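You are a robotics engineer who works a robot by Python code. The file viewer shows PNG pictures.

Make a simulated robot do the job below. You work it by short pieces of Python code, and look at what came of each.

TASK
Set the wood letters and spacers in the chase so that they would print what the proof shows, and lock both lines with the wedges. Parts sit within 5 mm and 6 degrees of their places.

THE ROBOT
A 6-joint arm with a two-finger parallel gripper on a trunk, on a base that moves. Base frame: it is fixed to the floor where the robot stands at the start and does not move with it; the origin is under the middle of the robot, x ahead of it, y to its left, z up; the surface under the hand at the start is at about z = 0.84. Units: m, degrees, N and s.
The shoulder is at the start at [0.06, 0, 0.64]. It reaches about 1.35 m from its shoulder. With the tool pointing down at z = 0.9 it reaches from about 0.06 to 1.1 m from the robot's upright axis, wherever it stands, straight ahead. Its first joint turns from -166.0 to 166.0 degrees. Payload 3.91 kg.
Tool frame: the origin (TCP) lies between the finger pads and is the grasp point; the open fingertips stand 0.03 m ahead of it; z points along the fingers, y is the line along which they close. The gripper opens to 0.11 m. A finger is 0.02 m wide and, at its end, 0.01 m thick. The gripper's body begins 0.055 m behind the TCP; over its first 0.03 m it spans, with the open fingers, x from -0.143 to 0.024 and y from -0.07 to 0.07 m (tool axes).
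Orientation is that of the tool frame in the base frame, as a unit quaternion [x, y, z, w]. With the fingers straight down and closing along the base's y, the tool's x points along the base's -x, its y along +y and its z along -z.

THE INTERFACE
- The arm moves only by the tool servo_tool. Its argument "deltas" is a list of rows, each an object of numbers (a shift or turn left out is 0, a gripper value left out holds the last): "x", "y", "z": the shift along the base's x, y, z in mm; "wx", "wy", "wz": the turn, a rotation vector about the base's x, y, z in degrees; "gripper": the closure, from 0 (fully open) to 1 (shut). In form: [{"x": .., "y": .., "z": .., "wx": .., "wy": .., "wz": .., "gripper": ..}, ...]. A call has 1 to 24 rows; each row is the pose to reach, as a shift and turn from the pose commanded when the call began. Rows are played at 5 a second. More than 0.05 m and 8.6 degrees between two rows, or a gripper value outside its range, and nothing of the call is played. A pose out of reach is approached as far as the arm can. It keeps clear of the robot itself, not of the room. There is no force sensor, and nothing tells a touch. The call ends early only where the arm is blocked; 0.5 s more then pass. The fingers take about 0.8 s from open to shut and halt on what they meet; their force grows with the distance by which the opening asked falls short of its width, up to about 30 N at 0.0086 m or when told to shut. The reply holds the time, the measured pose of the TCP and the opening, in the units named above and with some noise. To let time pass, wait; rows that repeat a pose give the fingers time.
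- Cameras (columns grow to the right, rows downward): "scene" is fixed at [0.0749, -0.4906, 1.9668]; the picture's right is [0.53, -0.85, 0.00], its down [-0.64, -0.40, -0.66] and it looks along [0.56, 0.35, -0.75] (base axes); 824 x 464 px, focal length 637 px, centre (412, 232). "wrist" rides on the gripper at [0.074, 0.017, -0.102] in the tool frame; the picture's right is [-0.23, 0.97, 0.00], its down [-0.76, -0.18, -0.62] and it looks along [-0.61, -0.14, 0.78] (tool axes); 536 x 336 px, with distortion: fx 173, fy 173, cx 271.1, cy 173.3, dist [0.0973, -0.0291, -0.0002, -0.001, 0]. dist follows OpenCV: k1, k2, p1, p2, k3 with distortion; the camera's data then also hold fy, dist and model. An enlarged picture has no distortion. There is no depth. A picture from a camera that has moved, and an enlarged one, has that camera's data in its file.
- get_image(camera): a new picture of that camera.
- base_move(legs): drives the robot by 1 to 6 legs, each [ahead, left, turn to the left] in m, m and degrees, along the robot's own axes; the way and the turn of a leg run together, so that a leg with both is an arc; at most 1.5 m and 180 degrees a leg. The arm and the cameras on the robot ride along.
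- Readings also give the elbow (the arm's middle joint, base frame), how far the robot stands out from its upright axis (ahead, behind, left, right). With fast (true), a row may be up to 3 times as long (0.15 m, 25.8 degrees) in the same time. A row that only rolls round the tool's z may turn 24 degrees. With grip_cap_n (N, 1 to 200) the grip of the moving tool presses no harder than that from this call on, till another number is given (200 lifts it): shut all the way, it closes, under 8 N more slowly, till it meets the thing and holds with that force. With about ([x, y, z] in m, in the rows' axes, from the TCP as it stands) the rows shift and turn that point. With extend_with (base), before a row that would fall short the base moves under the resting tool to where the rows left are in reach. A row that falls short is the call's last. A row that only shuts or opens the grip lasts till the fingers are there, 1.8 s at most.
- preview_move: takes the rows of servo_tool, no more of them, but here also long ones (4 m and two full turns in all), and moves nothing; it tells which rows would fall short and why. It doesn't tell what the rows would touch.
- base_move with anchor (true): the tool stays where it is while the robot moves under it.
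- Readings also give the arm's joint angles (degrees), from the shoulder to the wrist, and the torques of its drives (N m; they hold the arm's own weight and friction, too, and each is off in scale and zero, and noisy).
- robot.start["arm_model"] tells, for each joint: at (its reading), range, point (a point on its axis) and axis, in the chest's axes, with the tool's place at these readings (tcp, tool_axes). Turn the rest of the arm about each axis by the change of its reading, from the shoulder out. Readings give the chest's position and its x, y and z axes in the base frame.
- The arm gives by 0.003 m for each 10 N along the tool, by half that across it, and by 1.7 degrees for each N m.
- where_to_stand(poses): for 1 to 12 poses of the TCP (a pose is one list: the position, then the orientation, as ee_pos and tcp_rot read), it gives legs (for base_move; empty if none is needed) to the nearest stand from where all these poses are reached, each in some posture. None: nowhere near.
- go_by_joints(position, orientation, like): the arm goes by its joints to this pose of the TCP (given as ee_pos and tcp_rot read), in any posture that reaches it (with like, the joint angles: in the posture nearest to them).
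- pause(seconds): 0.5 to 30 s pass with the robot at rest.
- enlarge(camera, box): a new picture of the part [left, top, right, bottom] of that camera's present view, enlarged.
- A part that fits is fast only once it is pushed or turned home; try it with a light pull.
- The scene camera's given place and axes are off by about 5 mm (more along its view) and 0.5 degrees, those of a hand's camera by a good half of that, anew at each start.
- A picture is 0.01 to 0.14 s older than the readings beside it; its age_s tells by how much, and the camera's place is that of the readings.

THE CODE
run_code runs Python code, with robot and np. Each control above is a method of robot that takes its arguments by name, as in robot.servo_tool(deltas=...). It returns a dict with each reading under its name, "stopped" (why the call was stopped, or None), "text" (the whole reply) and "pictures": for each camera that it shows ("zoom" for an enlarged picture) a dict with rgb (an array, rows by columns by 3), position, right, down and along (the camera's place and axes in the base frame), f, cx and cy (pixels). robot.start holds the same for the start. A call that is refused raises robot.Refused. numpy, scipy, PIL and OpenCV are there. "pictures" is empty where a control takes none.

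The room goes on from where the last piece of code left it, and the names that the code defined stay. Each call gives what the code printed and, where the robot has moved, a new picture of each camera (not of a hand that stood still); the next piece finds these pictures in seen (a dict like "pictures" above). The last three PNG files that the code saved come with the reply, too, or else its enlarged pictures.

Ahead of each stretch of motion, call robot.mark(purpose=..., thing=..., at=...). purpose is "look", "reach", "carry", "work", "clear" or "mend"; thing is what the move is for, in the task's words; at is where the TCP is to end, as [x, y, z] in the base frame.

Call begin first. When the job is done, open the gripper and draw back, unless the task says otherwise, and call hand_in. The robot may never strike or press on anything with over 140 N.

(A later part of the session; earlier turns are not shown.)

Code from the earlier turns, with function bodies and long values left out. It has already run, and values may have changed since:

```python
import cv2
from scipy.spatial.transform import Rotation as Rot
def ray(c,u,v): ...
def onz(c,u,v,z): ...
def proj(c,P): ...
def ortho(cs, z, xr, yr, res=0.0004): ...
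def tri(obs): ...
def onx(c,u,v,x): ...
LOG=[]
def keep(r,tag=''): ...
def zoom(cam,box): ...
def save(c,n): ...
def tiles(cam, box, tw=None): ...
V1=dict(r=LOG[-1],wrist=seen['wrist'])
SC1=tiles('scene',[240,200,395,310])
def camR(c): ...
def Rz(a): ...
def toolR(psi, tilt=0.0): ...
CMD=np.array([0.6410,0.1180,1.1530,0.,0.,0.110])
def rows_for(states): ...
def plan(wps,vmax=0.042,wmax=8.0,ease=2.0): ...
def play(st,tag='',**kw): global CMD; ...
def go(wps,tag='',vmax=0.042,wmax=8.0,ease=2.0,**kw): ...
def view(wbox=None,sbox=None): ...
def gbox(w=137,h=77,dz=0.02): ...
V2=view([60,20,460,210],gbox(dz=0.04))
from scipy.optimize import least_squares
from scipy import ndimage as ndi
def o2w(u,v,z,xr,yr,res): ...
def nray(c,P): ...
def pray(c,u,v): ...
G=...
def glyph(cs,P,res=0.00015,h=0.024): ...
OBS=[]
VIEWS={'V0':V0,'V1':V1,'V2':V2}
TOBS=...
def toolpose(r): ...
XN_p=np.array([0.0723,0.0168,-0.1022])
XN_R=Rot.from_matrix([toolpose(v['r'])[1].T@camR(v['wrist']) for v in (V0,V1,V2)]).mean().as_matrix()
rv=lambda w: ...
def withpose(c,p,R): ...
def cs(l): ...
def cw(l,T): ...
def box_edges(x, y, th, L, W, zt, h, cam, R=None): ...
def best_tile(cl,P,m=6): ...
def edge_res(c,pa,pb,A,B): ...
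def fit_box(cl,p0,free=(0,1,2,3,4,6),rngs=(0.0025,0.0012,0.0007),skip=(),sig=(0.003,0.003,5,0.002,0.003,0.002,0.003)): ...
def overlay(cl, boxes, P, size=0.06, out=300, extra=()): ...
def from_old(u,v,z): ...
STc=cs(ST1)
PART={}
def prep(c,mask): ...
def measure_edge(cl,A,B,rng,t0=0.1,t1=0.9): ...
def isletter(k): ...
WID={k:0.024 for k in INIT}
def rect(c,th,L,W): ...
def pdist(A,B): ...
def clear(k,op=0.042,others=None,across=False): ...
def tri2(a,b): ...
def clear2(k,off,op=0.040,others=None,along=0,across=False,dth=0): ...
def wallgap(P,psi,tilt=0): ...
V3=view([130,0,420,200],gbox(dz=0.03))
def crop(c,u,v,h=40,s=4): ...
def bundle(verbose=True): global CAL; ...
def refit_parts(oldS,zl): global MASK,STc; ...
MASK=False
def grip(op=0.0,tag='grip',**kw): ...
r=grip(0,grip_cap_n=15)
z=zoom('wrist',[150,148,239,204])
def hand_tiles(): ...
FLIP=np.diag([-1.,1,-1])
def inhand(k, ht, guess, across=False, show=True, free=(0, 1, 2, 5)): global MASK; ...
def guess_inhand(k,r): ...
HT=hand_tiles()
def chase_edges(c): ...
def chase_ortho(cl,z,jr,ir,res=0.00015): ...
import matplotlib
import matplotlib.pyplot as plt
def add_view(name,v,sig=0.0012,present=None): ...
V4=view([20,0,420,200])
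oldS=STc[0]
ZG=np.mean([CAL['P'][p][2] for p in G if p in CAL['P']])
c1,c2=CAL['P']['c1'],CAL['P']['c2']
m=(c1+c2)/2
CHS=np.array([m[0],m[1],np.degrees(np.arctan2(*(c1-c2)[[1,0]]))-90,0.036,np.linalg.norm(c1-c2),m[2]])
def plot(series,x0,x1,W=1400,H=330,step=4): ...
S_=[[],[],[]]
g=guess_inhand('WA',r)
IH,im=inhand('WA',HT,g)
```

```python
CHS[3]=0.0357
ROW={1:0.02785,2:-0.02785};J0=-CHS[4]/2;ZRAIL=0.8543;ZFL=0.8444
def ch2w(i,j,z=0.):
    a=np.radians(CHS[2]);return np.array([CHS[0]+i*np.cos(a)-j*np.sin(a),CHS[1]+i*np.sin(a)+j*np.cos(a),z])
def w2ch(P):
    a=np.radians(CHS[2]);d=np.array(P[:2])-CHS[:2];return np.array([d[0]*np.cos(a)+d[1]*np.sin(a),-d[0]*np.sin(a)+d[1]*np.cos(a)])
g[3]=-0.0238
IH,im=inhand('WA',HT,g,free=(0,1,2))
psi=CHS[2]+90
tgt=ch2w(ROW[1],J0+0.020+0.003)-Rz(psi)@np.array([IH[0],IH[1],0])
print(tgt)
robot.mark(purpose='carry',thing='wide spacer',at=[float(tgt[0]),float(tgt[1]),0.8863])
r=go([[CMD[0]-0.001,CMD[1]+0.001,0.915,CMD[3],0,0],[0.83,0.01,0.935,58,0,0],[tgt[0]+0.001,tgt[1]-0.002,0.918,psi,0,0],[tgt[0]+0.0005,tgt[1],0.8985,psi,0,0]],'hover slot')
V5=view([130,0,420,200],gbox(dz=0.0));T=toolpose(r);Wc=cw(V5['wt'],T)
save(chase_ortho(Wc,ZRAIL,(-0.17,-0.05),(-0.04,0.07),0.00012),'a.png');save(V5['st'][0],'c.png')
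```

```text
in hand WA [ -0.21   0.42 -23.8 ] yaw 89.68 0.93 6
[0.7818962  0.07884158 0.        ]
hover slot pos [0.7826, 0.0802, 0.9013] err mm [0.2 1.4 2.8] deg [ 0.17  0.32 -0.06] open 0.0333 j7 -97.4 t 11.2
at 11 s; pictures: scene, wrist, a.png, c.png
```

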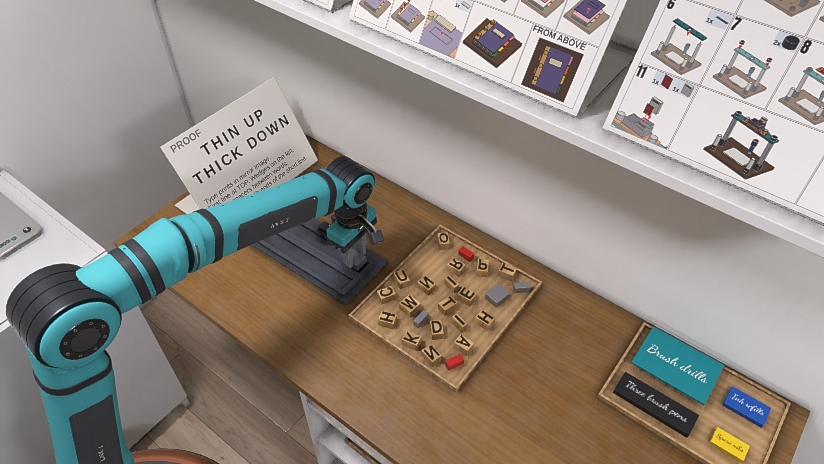

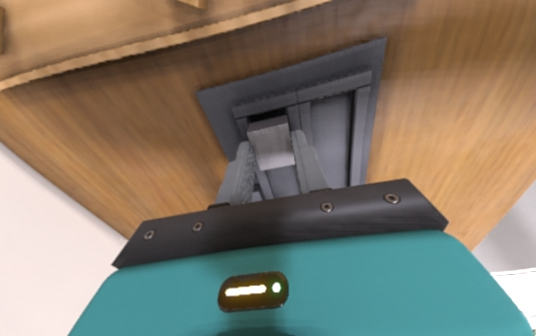

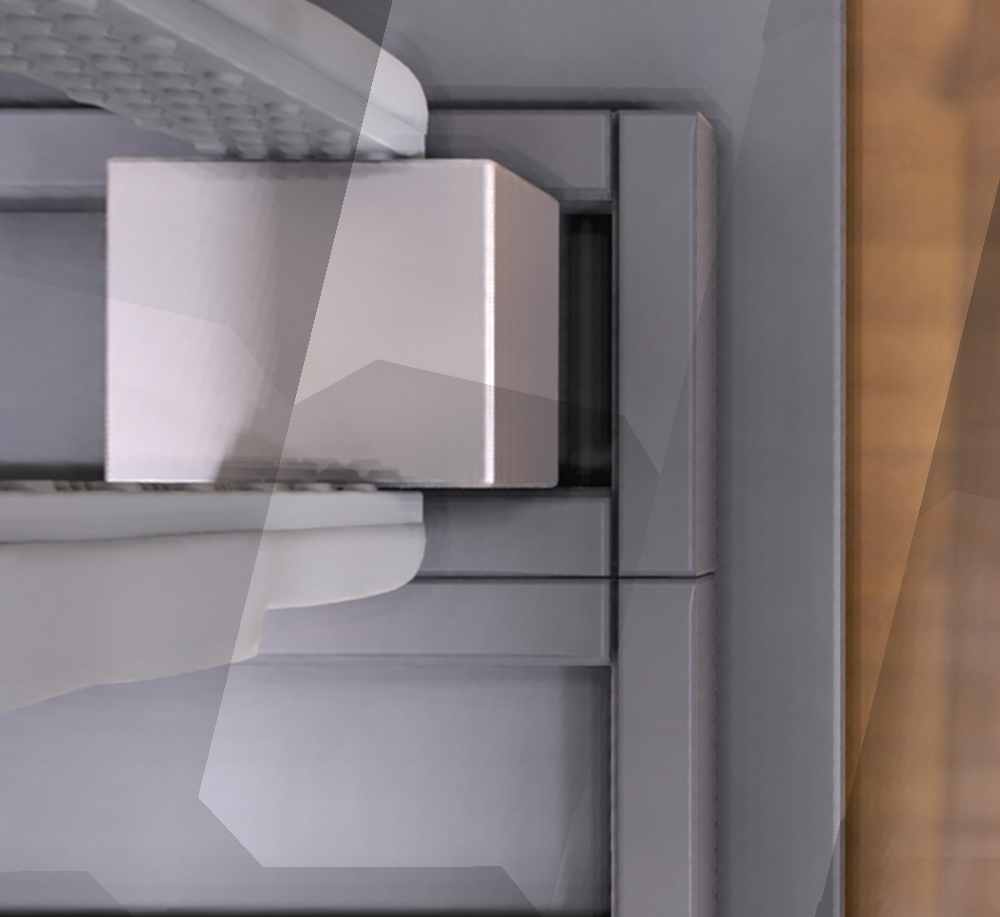

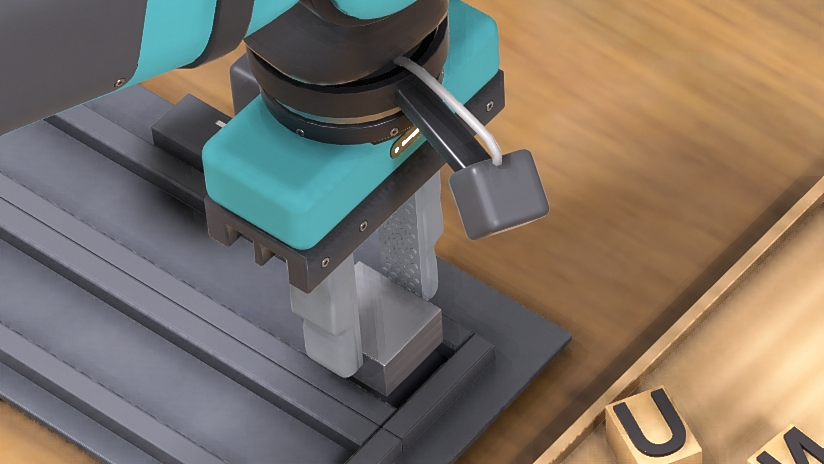

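```python
def co2w(u,v,z,jr,ir,res): return ch2w(ir[1]-v*res,jr[1]-u*res,z)
VIEWS['V5']=V5
OBS.append(('V5','c2',nray(Wc[0],co2w(614,577,ZRAIL,(-0.17,-0.05),(-0.04,0.07),0.00012)),0.001))
for k,s,u,v in [('s2',1,326,262),('s1',1,363,227),('s2',-1,489,107)]: TOBS.append(('S','V5',k,s,pray(V5['st'][0],u,v),0.0003))
ims=[]
for n in ('p2','p3','c4'):
    ims.append(overlay(Wc,[],CAL['P'][n],0.02,300));globals()['vc_'+n]=overlay.vc
ims2=[]
for n in ('p2','p3','c4'):
    ims2.append(overlay(cs(SC1),[],CAL['P'][n],0.02,300))
for im in ims+ims2: cv2.circle(im,(150,150),2,(255,0,0),-1)
save(np.vstack([np.hstack(ims),np.hstack(ims2)]),'a.png')
```

```text
at 11 s; pictures: a.png
```

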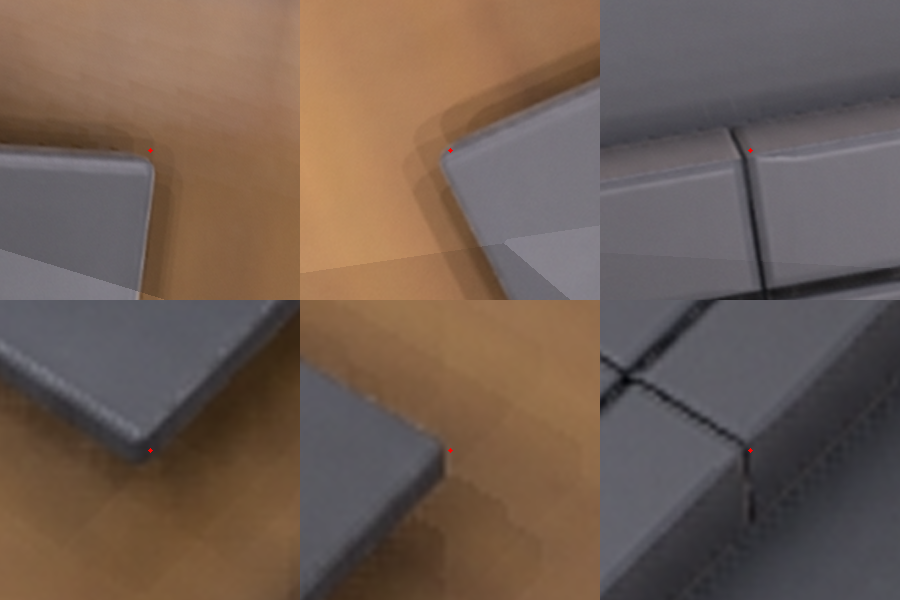

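```python
def seam(Wc,jc,half=0.045,i0=0.0,z=None):
    res=0.0001;jr=(max(J0-0.008,jc-half),min(-J0+0.008,jc+half));ir=(i0-0.004,i0+0.004)
    im=chase_ortho(Wc,z or ZRAIL,jr,ir,res).astype(float).mean(-1);pts=[]
    for a in range(0,im.shape[1]-30,30):
        pr=ndi.gaussian_filter1d(im[:,a:a+30].mean(1),1.0)
        if pr.min()<=0: continue
        d=np.minimum(pr[:-20],pr[20:])-pr[10:-10];k=np.argmax(d)
        if d[k]>0.2*pr[k+10] and d[k]>10 and 2<k<len(d)-3:
            w=np.clip(np.minimum(pr[k],pr[k+20])-pr[k:k+21],0,None)**2;c=k+(w*np.arange(21)).sum()/w.sum()
            pts.append((jr[1]-(a+15)*res,ir[1]-c*res))
    pts=np.array(pts)
    if len(pts)<3: print('seam: too few',len(pts));return None
    best=None
    for sl in np.radians(np.arange(-1.5,1.51,0.05)):
        e=pts[:,1]-sl*(pts[:,0]-jc)
        for m in e:
            n=(abs(e-m)<0.00015)
            if best is None or n.sum()>best.sum(): best=n
    q=pts[best];A=np.c_[np.ones(len(q)),q[:,0]-jc]
    co=np.linalg.lstsq(np.vstack([A,[0,0.00005/0.01]]),np.r_[q[:,1],0],rcond=None)[0]
    print('seam off %.2f mm, yaw %.2f deg, n %d/%d, j %.0f..%.0f'%(co[0]*1e3-i0*1e3,-np.degrees(co[1]),len(q),len(pts),q[:,0].min()*1e3,q[:,0].max()*1e3))
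    return co[0]-i0,-np.degrees(co[1])
sm=seam(Wc,-0.10)
HT=hand_tiles();IHf,im=inhand('WA',HT,[IH[0],0,IH[2],-0.0245])
Pw=T[0]+T[1]@FLIP@np.array([IHf[0],IHf[1],IHf[5]]);print(Pw,w2ch(Pw))
q0=np.array([Pw[0],Pw[1],IHf[2]+CMD[3]-0.06,0.0337,0.0397,Pw[2],0.018])
Sg=cs(V5['st']);q,e,n=fit_box(Sg,q0,free=(0,1),rngs=(0.0015,0.0008));print(((q-q0)[:2]*1e3).round(2),e,n)
save(np.hstack([im,overlay(Sg,[q0],Pw-[0,0,0.008],0.075,600)]),'b.png')
```

```text
seam off 0.66 mm, yaw 0.09 deg, n 10/10, j -128..-102
in hand WA [  0.54   0.3  -25.31] yaw 90.25 0.42 6
[0.78220612 0.08084429 0.87599667] [ 0.02842129 -0.09856915]
[-1.29 -0.11] 1.5136477082301385 8
at 11 s; pictures: b.png
```

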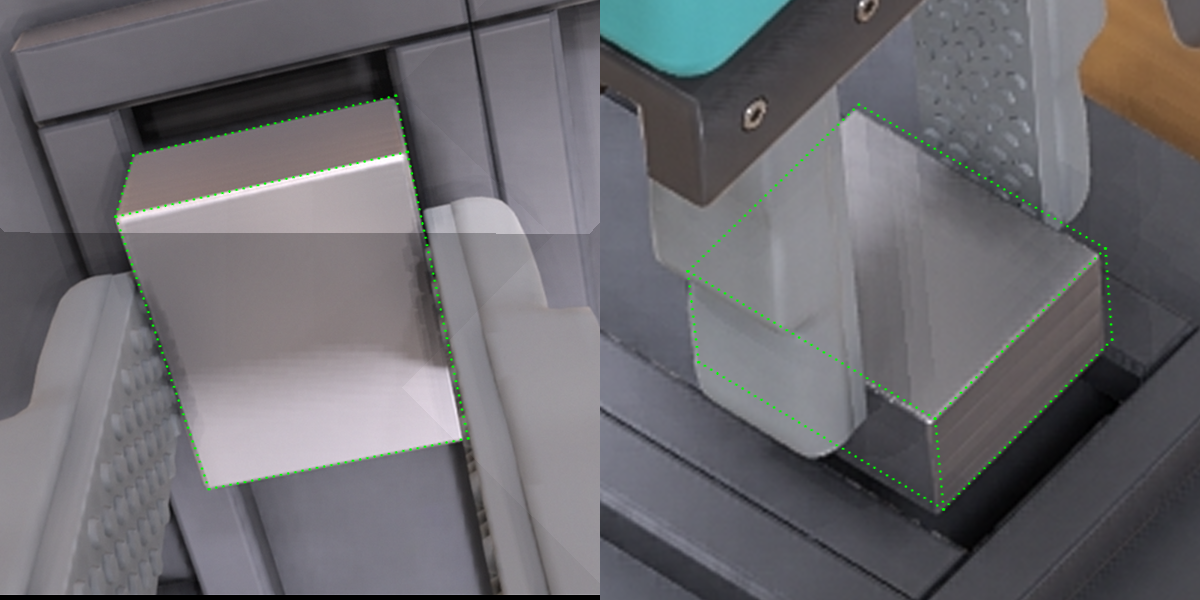

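```python
def rel(di=0,dj=0,dz=0,dpsi=0,op=None,base=None):
    s=(CMD if base is None else base).copy();s[:3]+=ch2w(di,dj,dz)-ch2w(0,0,0);s[3]+=dpsi
    if op is not None: s[5]=op
    return s
st=[rel(0,-0.0008,-0.003),rel(0,-0.0015,-0.007),rel(0,-0.002,-0.011),rel(0,-0.0035,-0.013),rel(0,-0.005,-0.0142)]
r=play(st,'insert')
def check_seat(k,ih,jc):
    v=view([180,40,400,200],gbox(dz=-0.01));T=toolpose(LOG[-1]);Wc=cw(v['wt'],T);sm=seam(Wc,jc)
    q,im=inhand(k,hand_tiles(),[ih[0],ih[1],ih[2],ih[5]])
    Pw=T[0]+T[1]@toolR(0,CMD[4]).T@np.array([q[0],q[1],q[5]]);ij=w2ch(Pw)-[sm[0] if sm else 0,0]
    print('part i,j',(ij*1e3).round(2),'bottom',round((Pw[2]-q[6])*1e3,1),'torques',LOG[-1]['joint torques'])
    save(np.hstack([im,overlay(cs(v['st']),[],Pw-[0,0,0.008],0.085,600)]),'b.png');return q,ij,v
q,ij,v=check_seat('WA',IHf,-0.1)
```

```text
insert pos [0.7819, 0.0766, 0.8902] err mm [-0.1  2.7  5.9] deg [ 0.09  0.24 -0.06] open 0.0333 j7 -97.9 t 12.5
seam off 0.49 mm, yaw 0.07 deg, n 7/7, j -128..-111
in hand WA [  0.57   0.35 -25.29] yaw 90.63 0.58 6
part i,j [  27.51 -102.22] bottom 846.9 torques [3.41, -22.11, 0.84, -15.61, -0.31, 0.16, -0.21]
at 12 s; pictures: scene, wrist, b.png
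```

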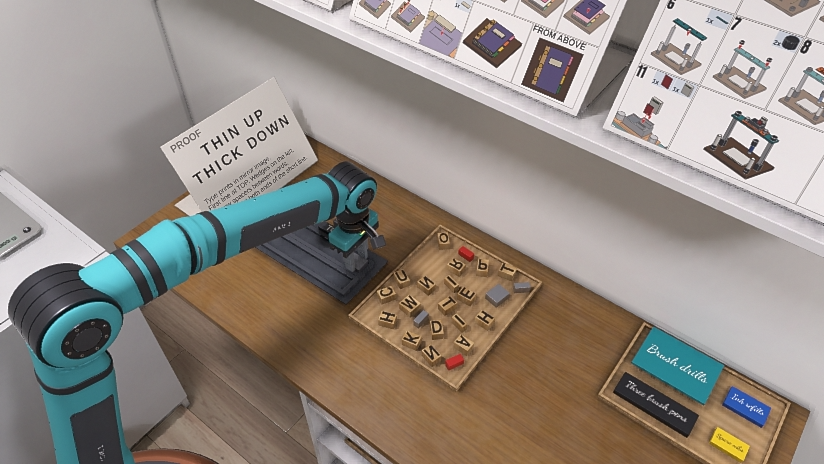

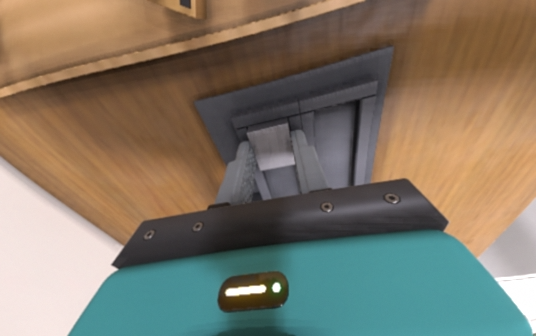

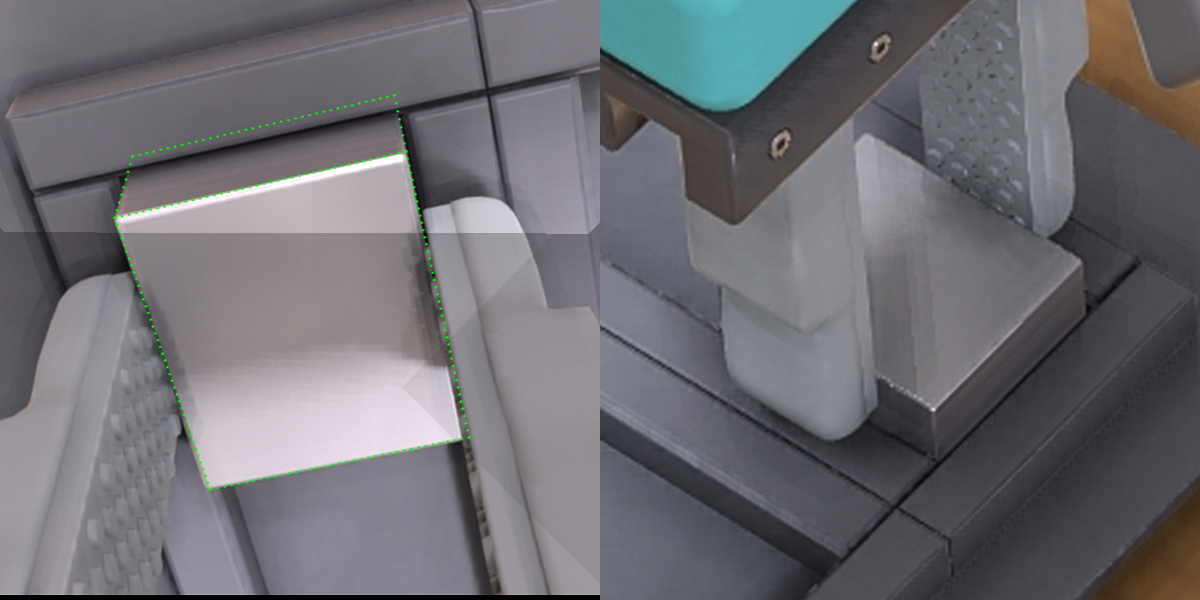

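```python
def fit_multi(cls,p0,free,rngs=(0.001,0.0006),sig=(0.003,0.003,5,0.002,0.003,0.004,0.003),skip=()):
    p=np.array(p0,float);free=list(free);sig=np.array(sig);pp=p.copy();MM=[]
    for cl in cls:
        q,e,n=fit_box(cl,p,free=(0,1,2),rngs=rngs,skip=skip);M={}
        for A,B,n in box_edges(*q,cl[0]['position']):
            if n in skip or n[0] in skip: continue
            m=measure_edge(cl,A,B,0.0006)
            if m is not None and m[3]>0.03: M[n]=m
        MM.append(M)
    def f(x):
        q=p.copy();q[free]=x;r=[(x-pp[free])/sig[free]*0.5]
        for cl,M in zip(cls,MM):
            E={n:(A,B) for A,B,n in box_edges(*q,cl[0]['position'])}
            for n,m in M.items(): r.append(edge_res(m[0],m[1],m[2],*E[n])/0.0002*min(1,m[3]/0.15) if n in E else np.zeros(2))
        return np.concatenate(r)
    s=least_squares(f,p[free],loss='soft_l1',x_scale=sig[free]);p[free]=s.x
    return p,np.sqrt(np.mean(s.fun**2)),[len(M) for M in MM]
VC={n:cw(VIEWS[n]['wt'],CAL['T'][n]) for n in ('V2','V3','V4')}
for k in ('WA','WB','S1','S2','Q1','N1','U','I1','R','P','T2','W','C','H1'):
    MASK=isletter(k);cls=[STc]+[VC[n] for n in VC if not(k=='WA' and n!='V3')]
    q,e,n=fit_multi(cls,PART[k],(0,1,2,3,4,5,6),rngs=(0.0015,0.0008),skip=('b','v') if k[0]=='Q' else ());print(k,((q-PART[k])[:3]*[1e3,1e3,1]).round(2),(q[3:]*1e3).round(1),round(e,2),n)
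MASK=False
T=toolpose(LOG[-1]);Wc=cw(v['wt'],T)
save(chase_ortho(Wc,ZRAIL,(-0.15,-0.06),(-0.02,0.07),0.0001),'a.png')
for l in LOG[-5:]: print(l['tag'],l['joint torques'])
```

```text
WA [ 1.2   0.73 -0.16] [ 33.9  39.9 865.   18. ] 1.07 [7, 5]
WB [ 0.99  0.38 -0.03] [ 33.6  39.7 865.3  18.4] 0.8 [9, 8, 5, 2]
S1 [0.76 0.45 0.04] [ 33.7  13.6 865.4  18.3] 0.54 [9, 6, 0, 0]
S2 [ 1.12  0.38 -0.29] [ 33.6  13.8 865.3  18.3] 0.91 [9, 7, 3, 0]
Q1 [ 0.11  0.11 -0.2 ] [ 33.5  15.8 866.3  18. ] 0.72 [4, 4, 4, 3]
N1 [0.67 0.36 0.02] [ 33.6  23.7 867.7  20.2] 1.02 [9, 9, 0, 0]
U [ 0.8   0.48 -0.02] [ 33.8  23.6 867.6  20. ] 1.08 [9, 7, 6, 4]
I1 [0.8  0.36 0.39] [ 33.5  13.8 867.6  20.6] 0.81 [9, 9, 7, 6]
R [ 0.85  0.44 -0.06] [ 33.6  23.8 867.6  20.8] 1.5 [9, 9, 8, 7]
P [ 0.71  0.37 -0.21] [ 33.6  23.8 867.7  20.6] 0.94 [7, 9, 8, 6]
T2 [ 0.62  0.51 -0.06] [ 32.9  23.6 867.2  20.2] 1.09 [9, 9, 0, 0]
W [0.7  0.37 0.07] [ 33.6  31.7 867.6  20.2] 0.62 [9, 9, 0, 0]
C [ 0.82  0.56 -0.48] [ 33.5  24.  867.5  20.4] 0.68 [9, 7, 0, 0]
H1 [ 0.81  0.3  -0.1 ] [ 33.8  24.  867.5  20.3] 0.87 [9, 9, 0, 0]
hover WA [-0.12, -35.72, 0.79, -21.83, 0.19, -0.17, -0.16]
down WA [0.3, -35.97, 0.7, -21.52, 0.2, -0.12, -0.24]
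grip [0.29, -36.0, 0.87, -21.06, 0.16, -0.33, -0.17]
hover slot [0.82, -26.67, 0.82, -21.17, 0.26, -0.18, -0.23]
insert [3.41, -22.11, 0.84, -15.61, -0.31, 0.16, -0.21]
at 12 s; pictures: a.png
```

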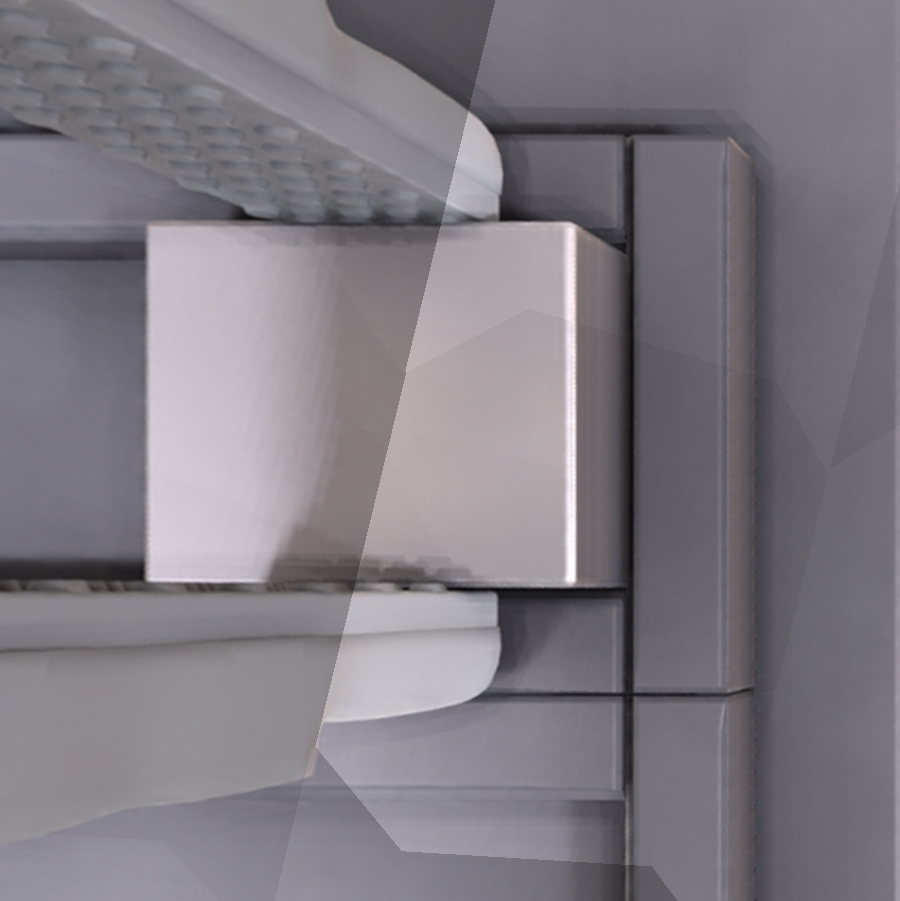

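```python
refit_parts(STc[0],0.8674)
ZFL=0.847;ZG_TCP=0.8878;ZTRAV=0.932
SET={1:[('WA',-0.1029)],2:[]}
TRAY=set(PART)-{'WA'}
ERR_T=np.array([-0.0013,0.0013,0.0012]);ERR_C=np.array([-0.00045,0.0013,0.0023])
def release(thing,op=0.0395,dz=0.0):
    robot.mark(purpose='clear',thing=thing,at=[float(x) for x in CMD[:3]])
    s=CMD.copy();s[5]=op;s[2]+=dz;return play([s],'release')
def arc(tgt,zt=ZTRAV,rise=0.022,drop=0.018,op_mid=None):
    # up, over and down on one flowing path; tgt is a full state
    a=CMD.copy();b=np.array(tgt,float);d=b-a
    w1=a.copy();w1[2]=max(a[2]+0.004,min(a[2]+rise,zt-0.012))
    w2=a+0.22*d;w2[2]=zt;w3=a+0.78*d;w3[2]=zt
    w2[3:5]=a[3:5]+0.18*d[3:5];w3[3:5]=a[3:5]+0.85*d[3:5]
    w2[5]=w3[5]=b[5] if op_mid is None else op_mid
    w4=b.copy();w4[2]=max(b[2]+0.006,min(b[2]+drop,zt-0.014))
    return [w1,w2,w3,w4,b]
def grasp_state(k,psi,off=0.,along=0.,op=0.046,tilt=0.,z=ZG_TCP):
    p=PART[k];a=np.radians(p[2]);u=np.array([np.cos(a),np.sin(a)]);v=np.array([-u[1],u[0]])
    xy=p[:2]+off*v+along*u
    tip=np.array([xy[0],xy[1],z-0.03]);P=tip-toolR(psi,tilt)@[0,0,0.03]
    return np.r_[P-ERR_T,psi,tilt,op]
def see_part(k,others=()):
    global MASK
    T=toolpose(LOG[-1]);ht=tiles('wrist',[205,60,340,190]);Wc=cw(ht,T);MASK=isletter(k)
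    q,e,n=fit_box(Wc,PART[k],free=(0,1,2),rngs=(0.002,0.001,0.0006),skip=('b','v') if k[0]=='Q' else ());MASK=False
    d=(q-PART[k])[:3];err=T[0]-CMD[:3]-np.r_[d[:2],0]
    print('seen',k,(d*[1e3,1e3,1]).round(2),round(e,2),n,'-> hand error',(err*1e3).round(2))
    return q,err,Wc
def finger_edges(s,err):
    R=toolR(s[3],s[4]);E=[]
    for sg in(1,-1):
        C=[s[:3]+err+R@np.array([x,sg*(s[5]/2+y),0.03]) for x,y in((.01,0),(-.01,0),(-.01,.01),(.01,.01))]
        E+=[(C[i],C[(i+1)%4]) for i in range(4)]
    return E
k='T2';print(PART[k]);psi=PART[k][2]+90
for al in (0,-0.001,-0.002): print(al,clear2(k,-0.003,0.042,TRAY,al))
release('wide spacer',dz=0.002)
GS=grasp_state(k,psi,off=-0.003,along=-0.0018,op=0.042);h=GS.copy();h[2]+=0.017
robot.mark(purpose='reach',thing='letter T',at=[float(x) for x in GS[:3]])
r=go(arc(h),'hover '+k)
q,err,Wc=see_part(k)
save(overlay(Wc,[q,PART['E']],[q[0],q[1],0.86],0.11,(900,700),extra=finger_edges(GS,T_err:=toolpose(r)[0]-CMD[:3])),'a.png')
save(overlay(cs(tiles('scene',[320,235,390,290])),[],ch2w(0.02,-0.09,0.86),0.14,(800,500)),'b.png')
```

```text
[ 7.86558012e-01 -1.54268077e-01 -2.12881039e+01  3.37000000e-02
  2.37000000e-02  8.67400000e-01  2.00000000e-02]
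0 [(0.3, 'E'), (13.4, 'D')]
-0.001 [(1.3, 'E'), (12.9, 'D')]
-0.002 [(2.3, 'E'), (12.4, 'D')]
release pos [0.7796, 0.0739, 0.8887] err mm [-2.4  0.   2.4] deg [-0.08  0.08 -0.06] open 0.0398 j7 -97.9 t 13.2
hover T2 pos [0.7835, -0.1594, 0.9051] err mm [-1.6 -1.7  1.5] deg [0.12 0.22 0.19] open 0.0424 j7 -98.8 t 15.5
seen T2 [-0.56 -1.24  0.37] 0.57 7 -> hand error [-1.03 -0.45  1.5 ]
at 15 s; pictures: scene, wrist, a.png, b.png
```

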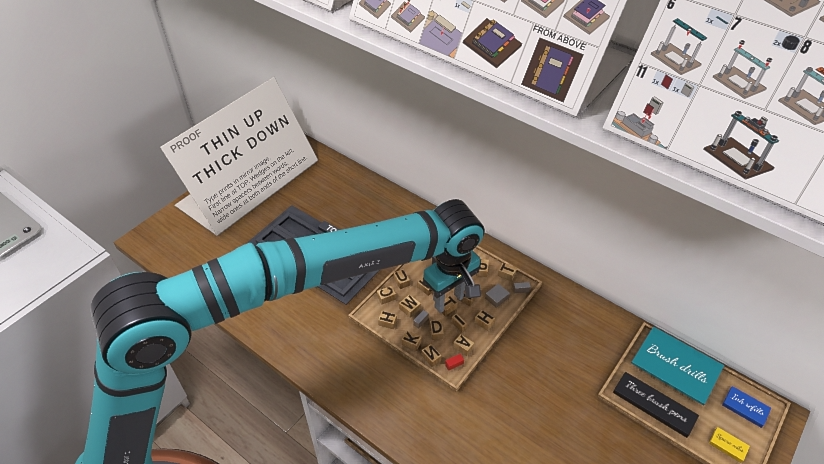

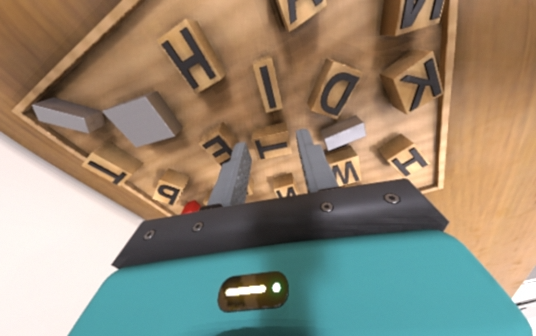

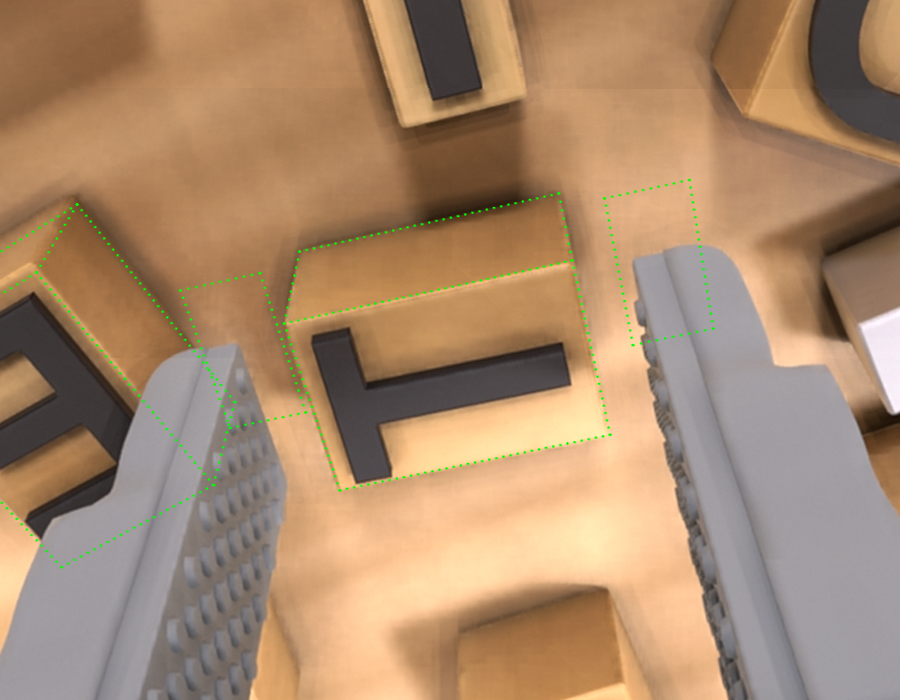

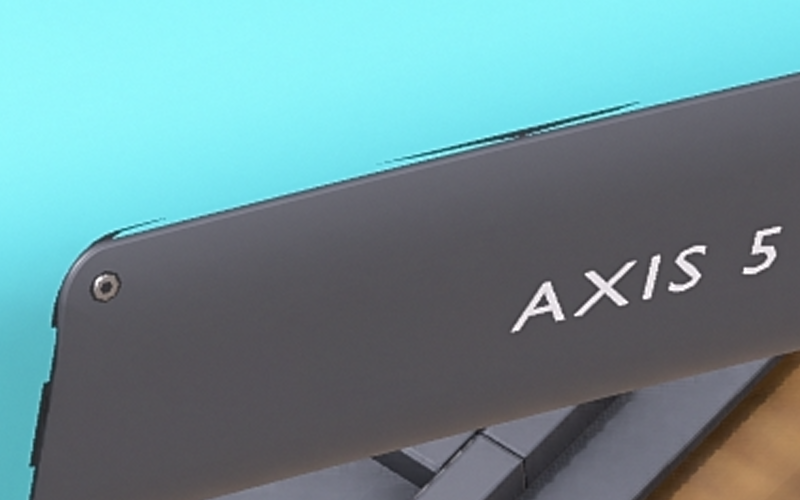

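```python
def descend(GS,err,k):
    s=GS.copy();s[:2]+=ERR_T[:2]-err[:2]
    a=CMD.copy();m1=s.copy();m1[2]=a[2]-0.003;m2=s.copy();m2[2]=a[2]-0.009;m3=s.copy();m3[2]=s[2]+0.003
    return play([m1,m2,m3,s],'down '+k)
def take(k,across=False):
    r=grip(0,'grip '+k);g=guess_inhand(k,r)
    if across: g[2]=(g[2]+90)%180-90
    q,im=inhand(k,hand_tiles(),g);save(im,'b.png');print('guess',np.round(np.array(g)*[1e3,1e3,1,1e3],1),'tq',r['joint torques']);TRAY.discard(k)
    return q
r=descend(GS,err,k);print(r['joint torques'])
IH=take(k)
```

```text
down T2 pos [0.7841, -0.1547, 0.8884] err mm [-0.7  1.3  1.8] deg [0.12 0.22 0.26] open 0.0424 j7 -98.5 t 16.6
[0.86, -32.77, 0.98, -21.14, 0.27, -0.06, -0.23]
grip T2 pos [0.7836, -0.1542, 0.8886] err mm [-1.2  1.8  2. ] deg [ 0.03  0.16 -0.06] open 0.0333 j7 -98.1 t 17.3
in hand T2 [  1.7    0.11 -21.38] yaw 90.2 0.84 7
guess [  1.    0.   90.  -21.2] tq [0.14, -31.4, 0.75, -21.07, 0.18, -0.35, -0.17]
at 17 s; pictures: scene, wrist, b.png
```

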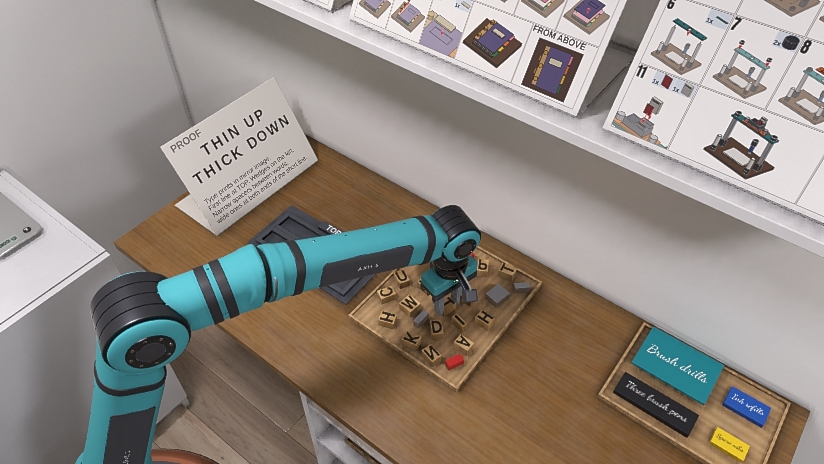

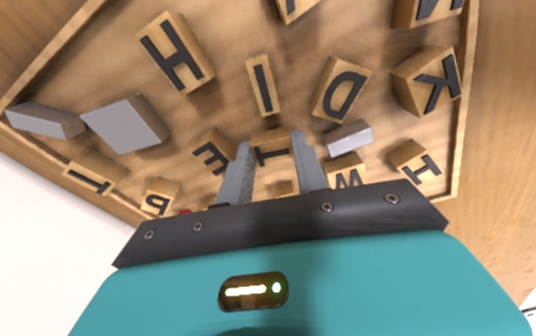

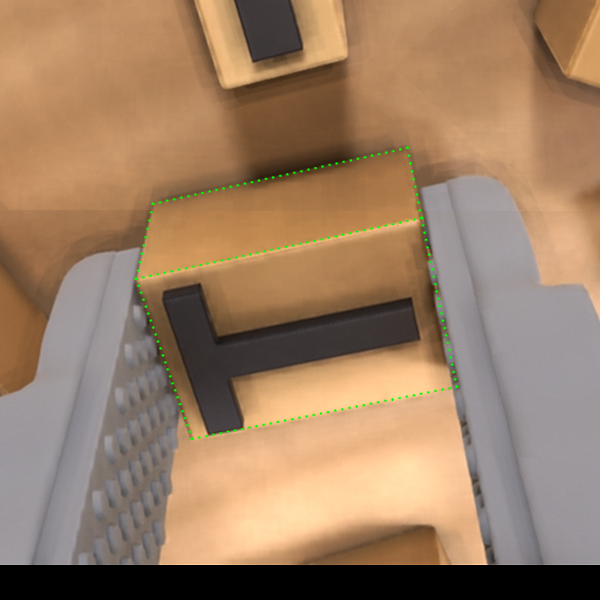

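```python
print([np.round(c['position'],4).tolist() for c in Wc])
def tool_from_cam(c):
    R=Rot.from_matrix(camR(c)).as_matrix()@XN_R.T;return np.array(c['position'])-R@XN_p,R
print(tool_from_cam(Wc[0])[0] if 0 else '', tool_from_cam(V5['wt'][0])[0],tool_from_cam(V5['wt'][-1])[0],V5['r']['ee_pos'])
NAME=lambda k:{'WA':'wide spacer','WB':'wide spacer','S1':'narrow spacer','S2':'narrow spacer','Q1':'wedge','Q2':'wedge'}.get(k,'letter '+k[0])
def row_end(row): return J0 if not SET[row] else SET[row][-1][1]+WID[SET[row][-1][0]]/2
def place_state(k,row,psi,ih,j,zb):
    P=ch2w(ROW[row],j,zb+ih[6])-Rz(psi)@np.array([ih[0],ih[1],ih[5]])
    return np.r_[P-ERR_C,psi,CMD[4],0.0]
def settle(st): return np.vstack([st[:-1],st[-1]+0.25*(st[-2]-st[-1]),st[-1]])
def carry(k,row,psi,ih,gap=0.003,zb=0.8580):
    j=row_end(row)+WID[k]/2
    e=place_state(k,row,psi,ih,j,ZFL);robot.mark(purpose='carry',thing=NAME(k),at=[float(x) for x in e[:3]+ERR_C])
    h=place_state(k,row,psi,ih,j+gap,zb)
    return play(settle(plan(arc(h,zt=0.936,rise=0.026,drop=0.016))),'over slot '+k)
def look_slot(k,row,ih,tag='b.png'):
    global MASK
    wt=tiles('wrist',[180,30,400,200]);T=toolpose(LOG[-1]);Wc=cw(wt,T)
    q,im=inhand(k,hand_tiles(),[ih[0],ih[1],ih[2],ih[5]])
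    Pw=T[0]+T[1]@toolR(0,CMD[4]).T@np.array([q[0],q[1],q[5]]);ij=w2ch(Pw)
    sm=seam(Wc,ij[1]) or (0,0)
    Rm=Rot.from_matrix(T[1]@toolR(CMD[3],CMD[4]).T).as_rotvec(degrees=True)
    yaw=((q[2]+CMD[3]+Rm[2]-CHS[2]-sm[1])+45)%90-45
    di=ROW[row]-(ij[0]-sm[0]);gap=None;bx=[]
    if SET[row]:
        n,jn=SET[row][-1];MASK=isletter(n);hh=0.020 if MASK else 0.018;c=ch2w(ROW[row]+sm[0],jn)
        b,e,m=fit_box(Wc,[c[0],c[1],CHS[2],0.0337,WID[n]-0.0003,ZFL+hh+0.0003,hh],free=(0,1,2),rngs=(0.0018,0.0009,0.0006),skip=('b','v'));MASK=False
        bj=w2ch(b);gap=ij[1]-bj[1]-(WID[n]+WID[k])/2;bx=[b]
        print('prev',n,'i %.2f j %.2f (thought %.2f) yaw %.1f'%((bj[0]-sm[0]-ROW[row])*1e3,bj[1]*1e3,jn*1e3,b[2]-CHS[2]),round(e,2),m)
    else: gap=ij[1]-J0-WID[k]/2
    print('di %.2f yaw %.2f gap %.2f j %.2f bottom %.1f'%(di*1e3,yaw,gap*1e3,ij[1]*1e3,(Pw[2]-q[6])*1e3),'tq',LOG[-1]['joint torques'])
    own=[Pw[0],Pw[1],q[2]+CMD[3]+Rm[2],q[3],q[4],Pw[2],q[6]]
    save(overlay(Wc,bx+[own],Pw-[0,0,0.012]+0*T[1][:,0],0.11,(900,800)),tag)
    return dict(ih=q,di=di,yaw=yaw,gap=gap,j=ij[1],zb=Pw[2]-q[6],Wc=Wc,sm=sm)
psi=CHS[2]+90-(IH[2]-90)
r=carry(k,1,psi,IH)
L=look_slot(k,1,IH)
```

```text
[[0.7411, -0.2229, 1.0098], [0.7411, -0.2229, 1.0098], [0.7411, -0.2229, 1.0098], [0.7411, -0.2229, 1.0098], [0.7411, -0.2229, 1.0098], [0.7411, -0.2229, 1.0098]]
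 [0.78138724 0.07837613 0.90079625] [0.78138724 0.07837613 0.90079625] [0.7826, 0.0802, 0.9013]
over slot T2 pos [0.7812, 0.1089, 0.8985] err mm [-3.3  0.4  1.4] deg [ 0.01  0.16 -0.27] open 0.0332 j7 -94.5 t 20.2
in hand T2 [ 2.360e+00 -2.000e-02 -2.244e+01] yaw 90.44 1.02 7
seam off -1.16 mm, yaw 0.04 deg, n 12/15, j -109..-76
prev WA i -0.32 j -104.08 (thought -102.90) yaw 0.0 0.08 2
di 1.52 yaw -0.07 gap 3.76 j -68.32 bottom 856.1 tq [0.56, -25.66, 0.95, -20.81, 0.2, -0.16, -0.17]
at 20 s; pictures: scene, wrist, b.png
```

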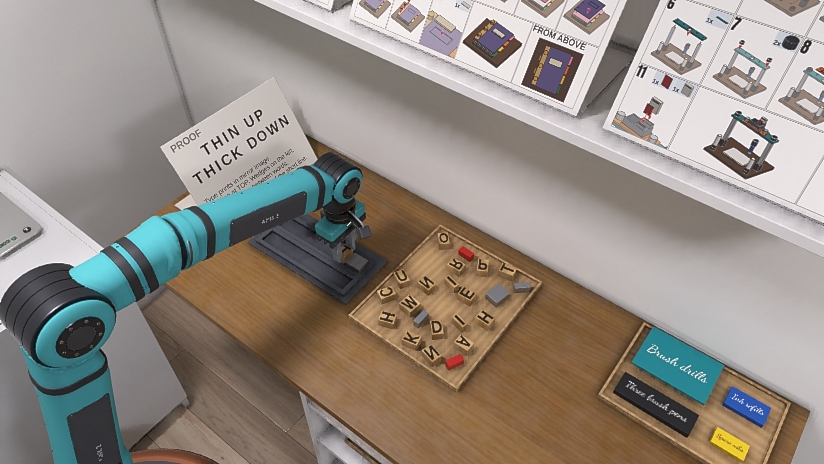

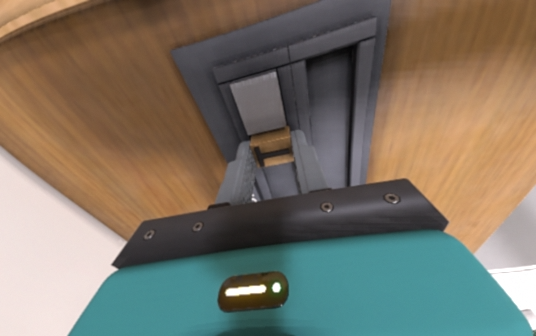

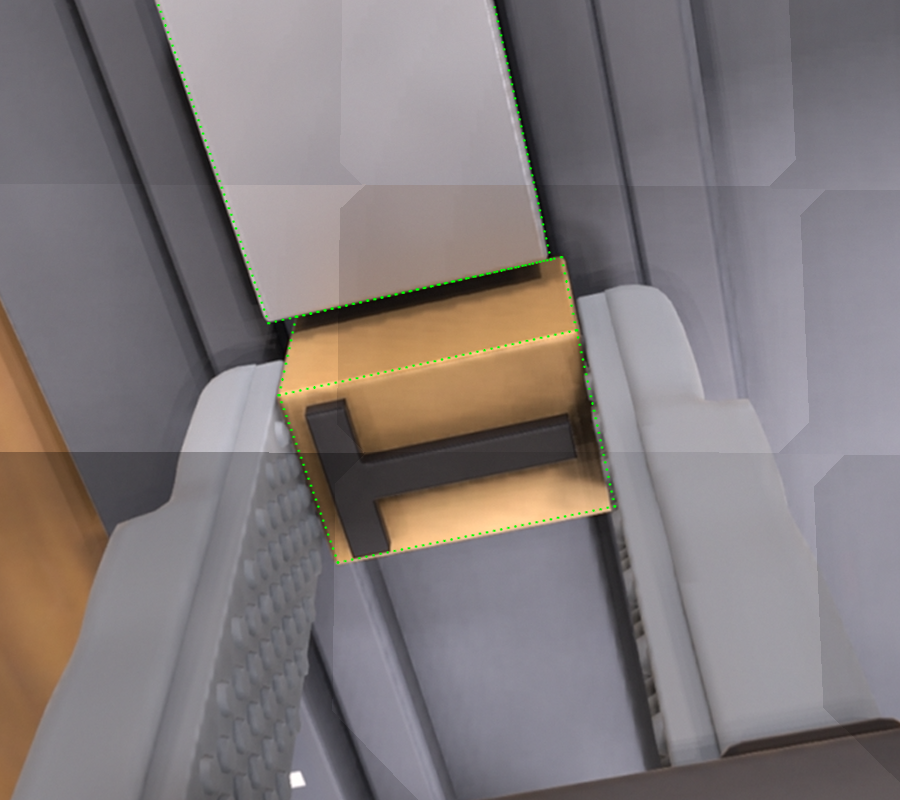

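```python
r=play([rel(L['di'],-0.001,-0.0005)],'align')
L=look_slot(k,1,IH)
c=robot.get_image(camera='wrist')['pictures']['wrist'];print(tool_from_cam(c)[0])
```

```text
align pos [0.7829, 0.1084, 0.8963] err mm [-3.   1.1 -0.3] deg [ 0.01  0.16 -0.27] open 0.0332 j7 -94.6 t 20.7
in hand T2 [  2.8   -0.05 -22.52] yaw 90.2 1.68 7
seam off -0.96 mm, yaw 0.07 deg, n 12/12, j -109..-76
prev WA i -0.34 j -103.97 (thought -102.90) yaw 0.0 0.07 2
di -0.04 yaw -0.33 gap 3.73 j -68.24 bottom 853.8 tq [-0.38, -25.35, 1.16, -21.32, 0.19, -0.17, -0.14]
[0.78303216 0.10710275 0.89691401]
at 21 s; pictures: scene, wrist, b.png
```

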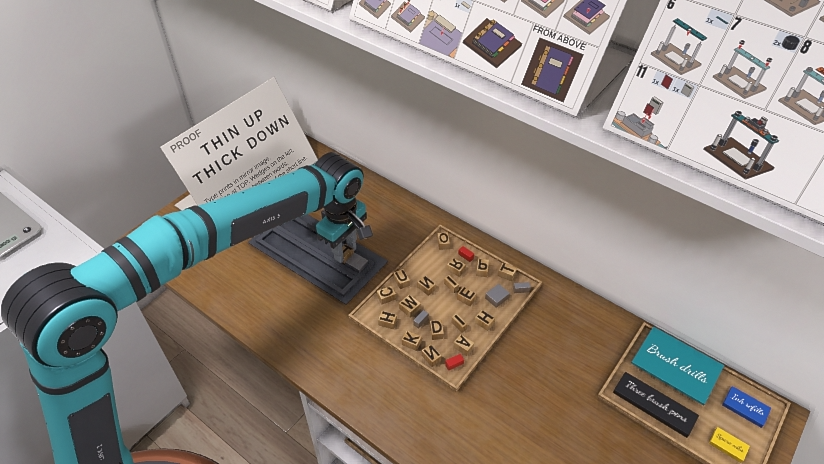

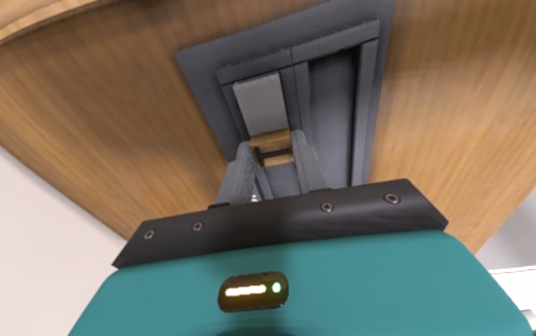

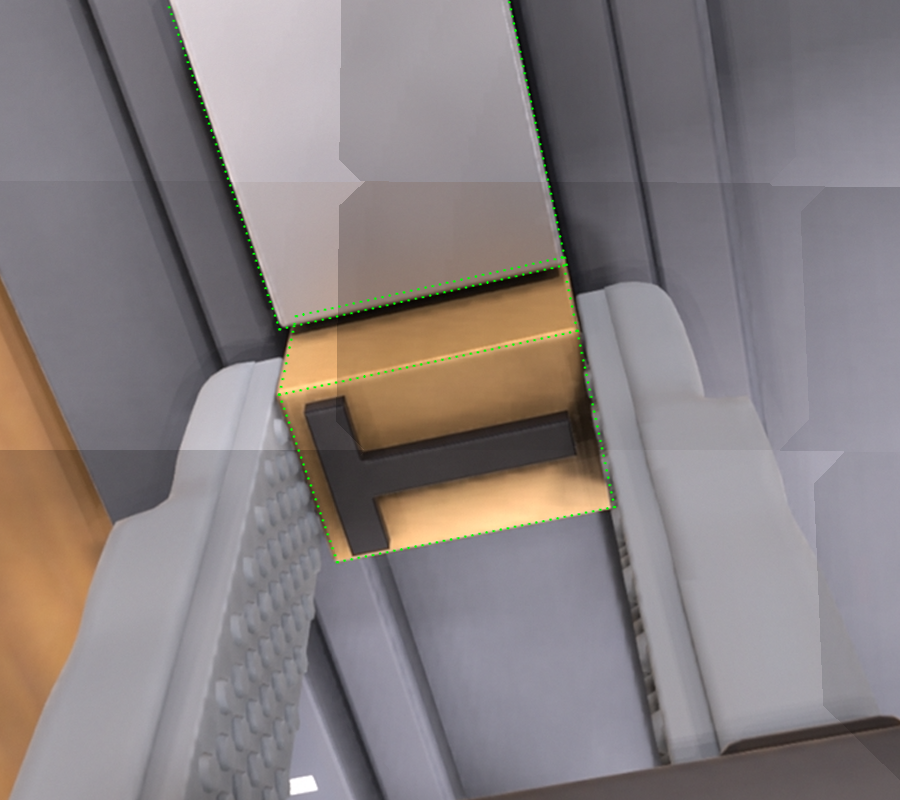

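```python
def inhand_fixed(k,ih,tol=0.0006):
    global MASK
    cl=cw(hand_tiles(),(np.zeros(3),toolR(0,CMD[4])));MASK=isletter(k)
    q,e,n=fit_box(cl,ih,free=(0,1,2),rngs=(0.0012,0.0006),skip=('b','v'),sig=(0.001,0.0004,1,0.002,0.003,0.001,0.003));MASK=False
    print('slip',((q-ih)[:3]*[1e3,1e3,1]).round(2),round(e,2),n);return q
def look_slot(k,row,ih,tag='b.png'):
    global MASK
    wt=tiles('wrist',[180,30,400,200]);Ta=toolpose(LOG[-1]);Tb=tool_from_cam(wt[0])
    T=((Ta[0]+Tb[0])/2,Rot.from_matrix([Ta[1],Tb[1]]).mean().as_matrix());Wc=cw(wt,T)
    q=inhand_fixed(k,ih)
    Pw=T[0]+T[1]@toolR(0,CMD[4]).T@np.array([q[0],q[1],q[5]]);ij=w2ch(Pw)
    sm=seam(Wc,ij[1]) or (0,0)
    Rm=Rot.from_matrix(T[1]@toolR(CMD[3],CMD[4]).T).as_rotvec(degrees=True)
    yaw=((q[2]+CMD[3]+Rm[2]-CHS[2]-sm[1])+45)%90-45
    di=ROW[row]-(ij[0]-sm[0]);gap=None;bx=[]
    if SET[row]:
        n,jn=SET[row][-1];MASK=isletter(n);hh=0.020 if MASK else 0.018;c=ch2w(ROW[row]+sm[0],jn)
        b,e,m=fit_box(Wc,[c[0],c[1],CHS[2],0.0337,WID[n]-0.0003,ZFL+hh+0.0003,hh],free=(0,1,2),rngs=(0.0018,0.0009,0.0006),skip=('b','v'));MASK=False
        bj=w2ch(b);gap=ij[1]-bj[1]-(WID[n]+WID[k])/2;bx=[b]
        print('prev',n,'i %.2f j %.2f (thought %.2f) yaw %.1f'%((bj[0]-sm[0]-ROW[row])*1e3,bj[1]*1e3,jn*1e3,b[2]-CHS[2]),round(e,2),m)
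    else: gap=ij[1]-J0-WID[k]/2
    err=T[0]-CMD[:3]-(ch2w(sm[0],0)-ch2w(0,0))
    print('di %.2f yaw %.2f gap %.2f j %.2f bottom %.1f'%(di*1e3,yaw,gap*1e3,ij[1]*1e3,(Pw[2]-q[6])*1e3),'err',(err*1e3).round(1),'tq',LOG[-1]['joint torques'])
    own=[Pw[0],Pw[1],q[2]+CMD[3]+Rm[2],q[3],q[4],Pw[2],q[6]]
    if tag: save(overlay(Wc,bx+[own],Pw-[0,0,0.012],0.11,(800,700)),tag)
    return dict(ih=q,di=di,yaw=yaw,gap=gap,j=ij[1],zb=Pw[2]-q[6],Wc=Wc,sm=sm,err=err)
def insert(L,dz=None,slide=None,di=None):
    dz=ZFL+0.0003-L['zb'] if dz is None else dz;dj=-(L['gap']+0.0002) if slide is None else slide;di=L['di'] if di is None else di
    dp=-L['yaw'] if abs(L['yaw'])>0.35 else 0
    st=[rel(di,0.15*dj,0.15*dz,dp),rel(di,0.2*dj,0.45*dz,dp),rel(di,0.35*dj,0.8*dz,dp),rel(di,0.8*dj,0.93*dz,dp),rel(di,dj,dz,dp)]
    if abs(di)>0.0005: st=[rel(di,0.1*dj,0,dp)]+st
    return play(st,'insert')
L=look_slot(k,1,IH,None)
r=insert(L)
L2=look_slot(k,1,IH)
```

```text
slip [0.13 0.33 0.06] 0.69 4
seam off -0.97 mm, yaw 0.35 deg, n 12/13, j -110..-74
prev WA i -0.16 j -104.49 (thought -102.90) yaw -0.1 0.1 2
di 0.31 yaw -0.53 gap 2.63 j -69.87 bottom 855.2 err [-2.   0.3  0. ] tq [-0.38, -25.35, 1.16, -21.32, 0.19, -0.17, -0.14]
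insert pos [0.7844, 0.1081, 0.8911] err mm [-1.6  3.6  2.4] deg [ 0.01  0.16 -0.06] open 0.0332 j7 -95.4 t 22.0
slip [0.1  0.31 0.06] 0.66 4
seam off 0.11 mm, yaw 0.15 deg, n 12/13, j -111..-78
prev WA i -0.00 j -102.54 (thought -102.90) yaw 0.0 0.03 1
di -0.25 yaw 0.32 gap 0.05 j -70.49 bottom 849.0 err [-1.5  2.5  1.7] tq [2.24, -25.87, 0.96, -21.49, -0.12, -0.27, -0.25]
at 22 s; pictures: scene, wrist, b.png
```

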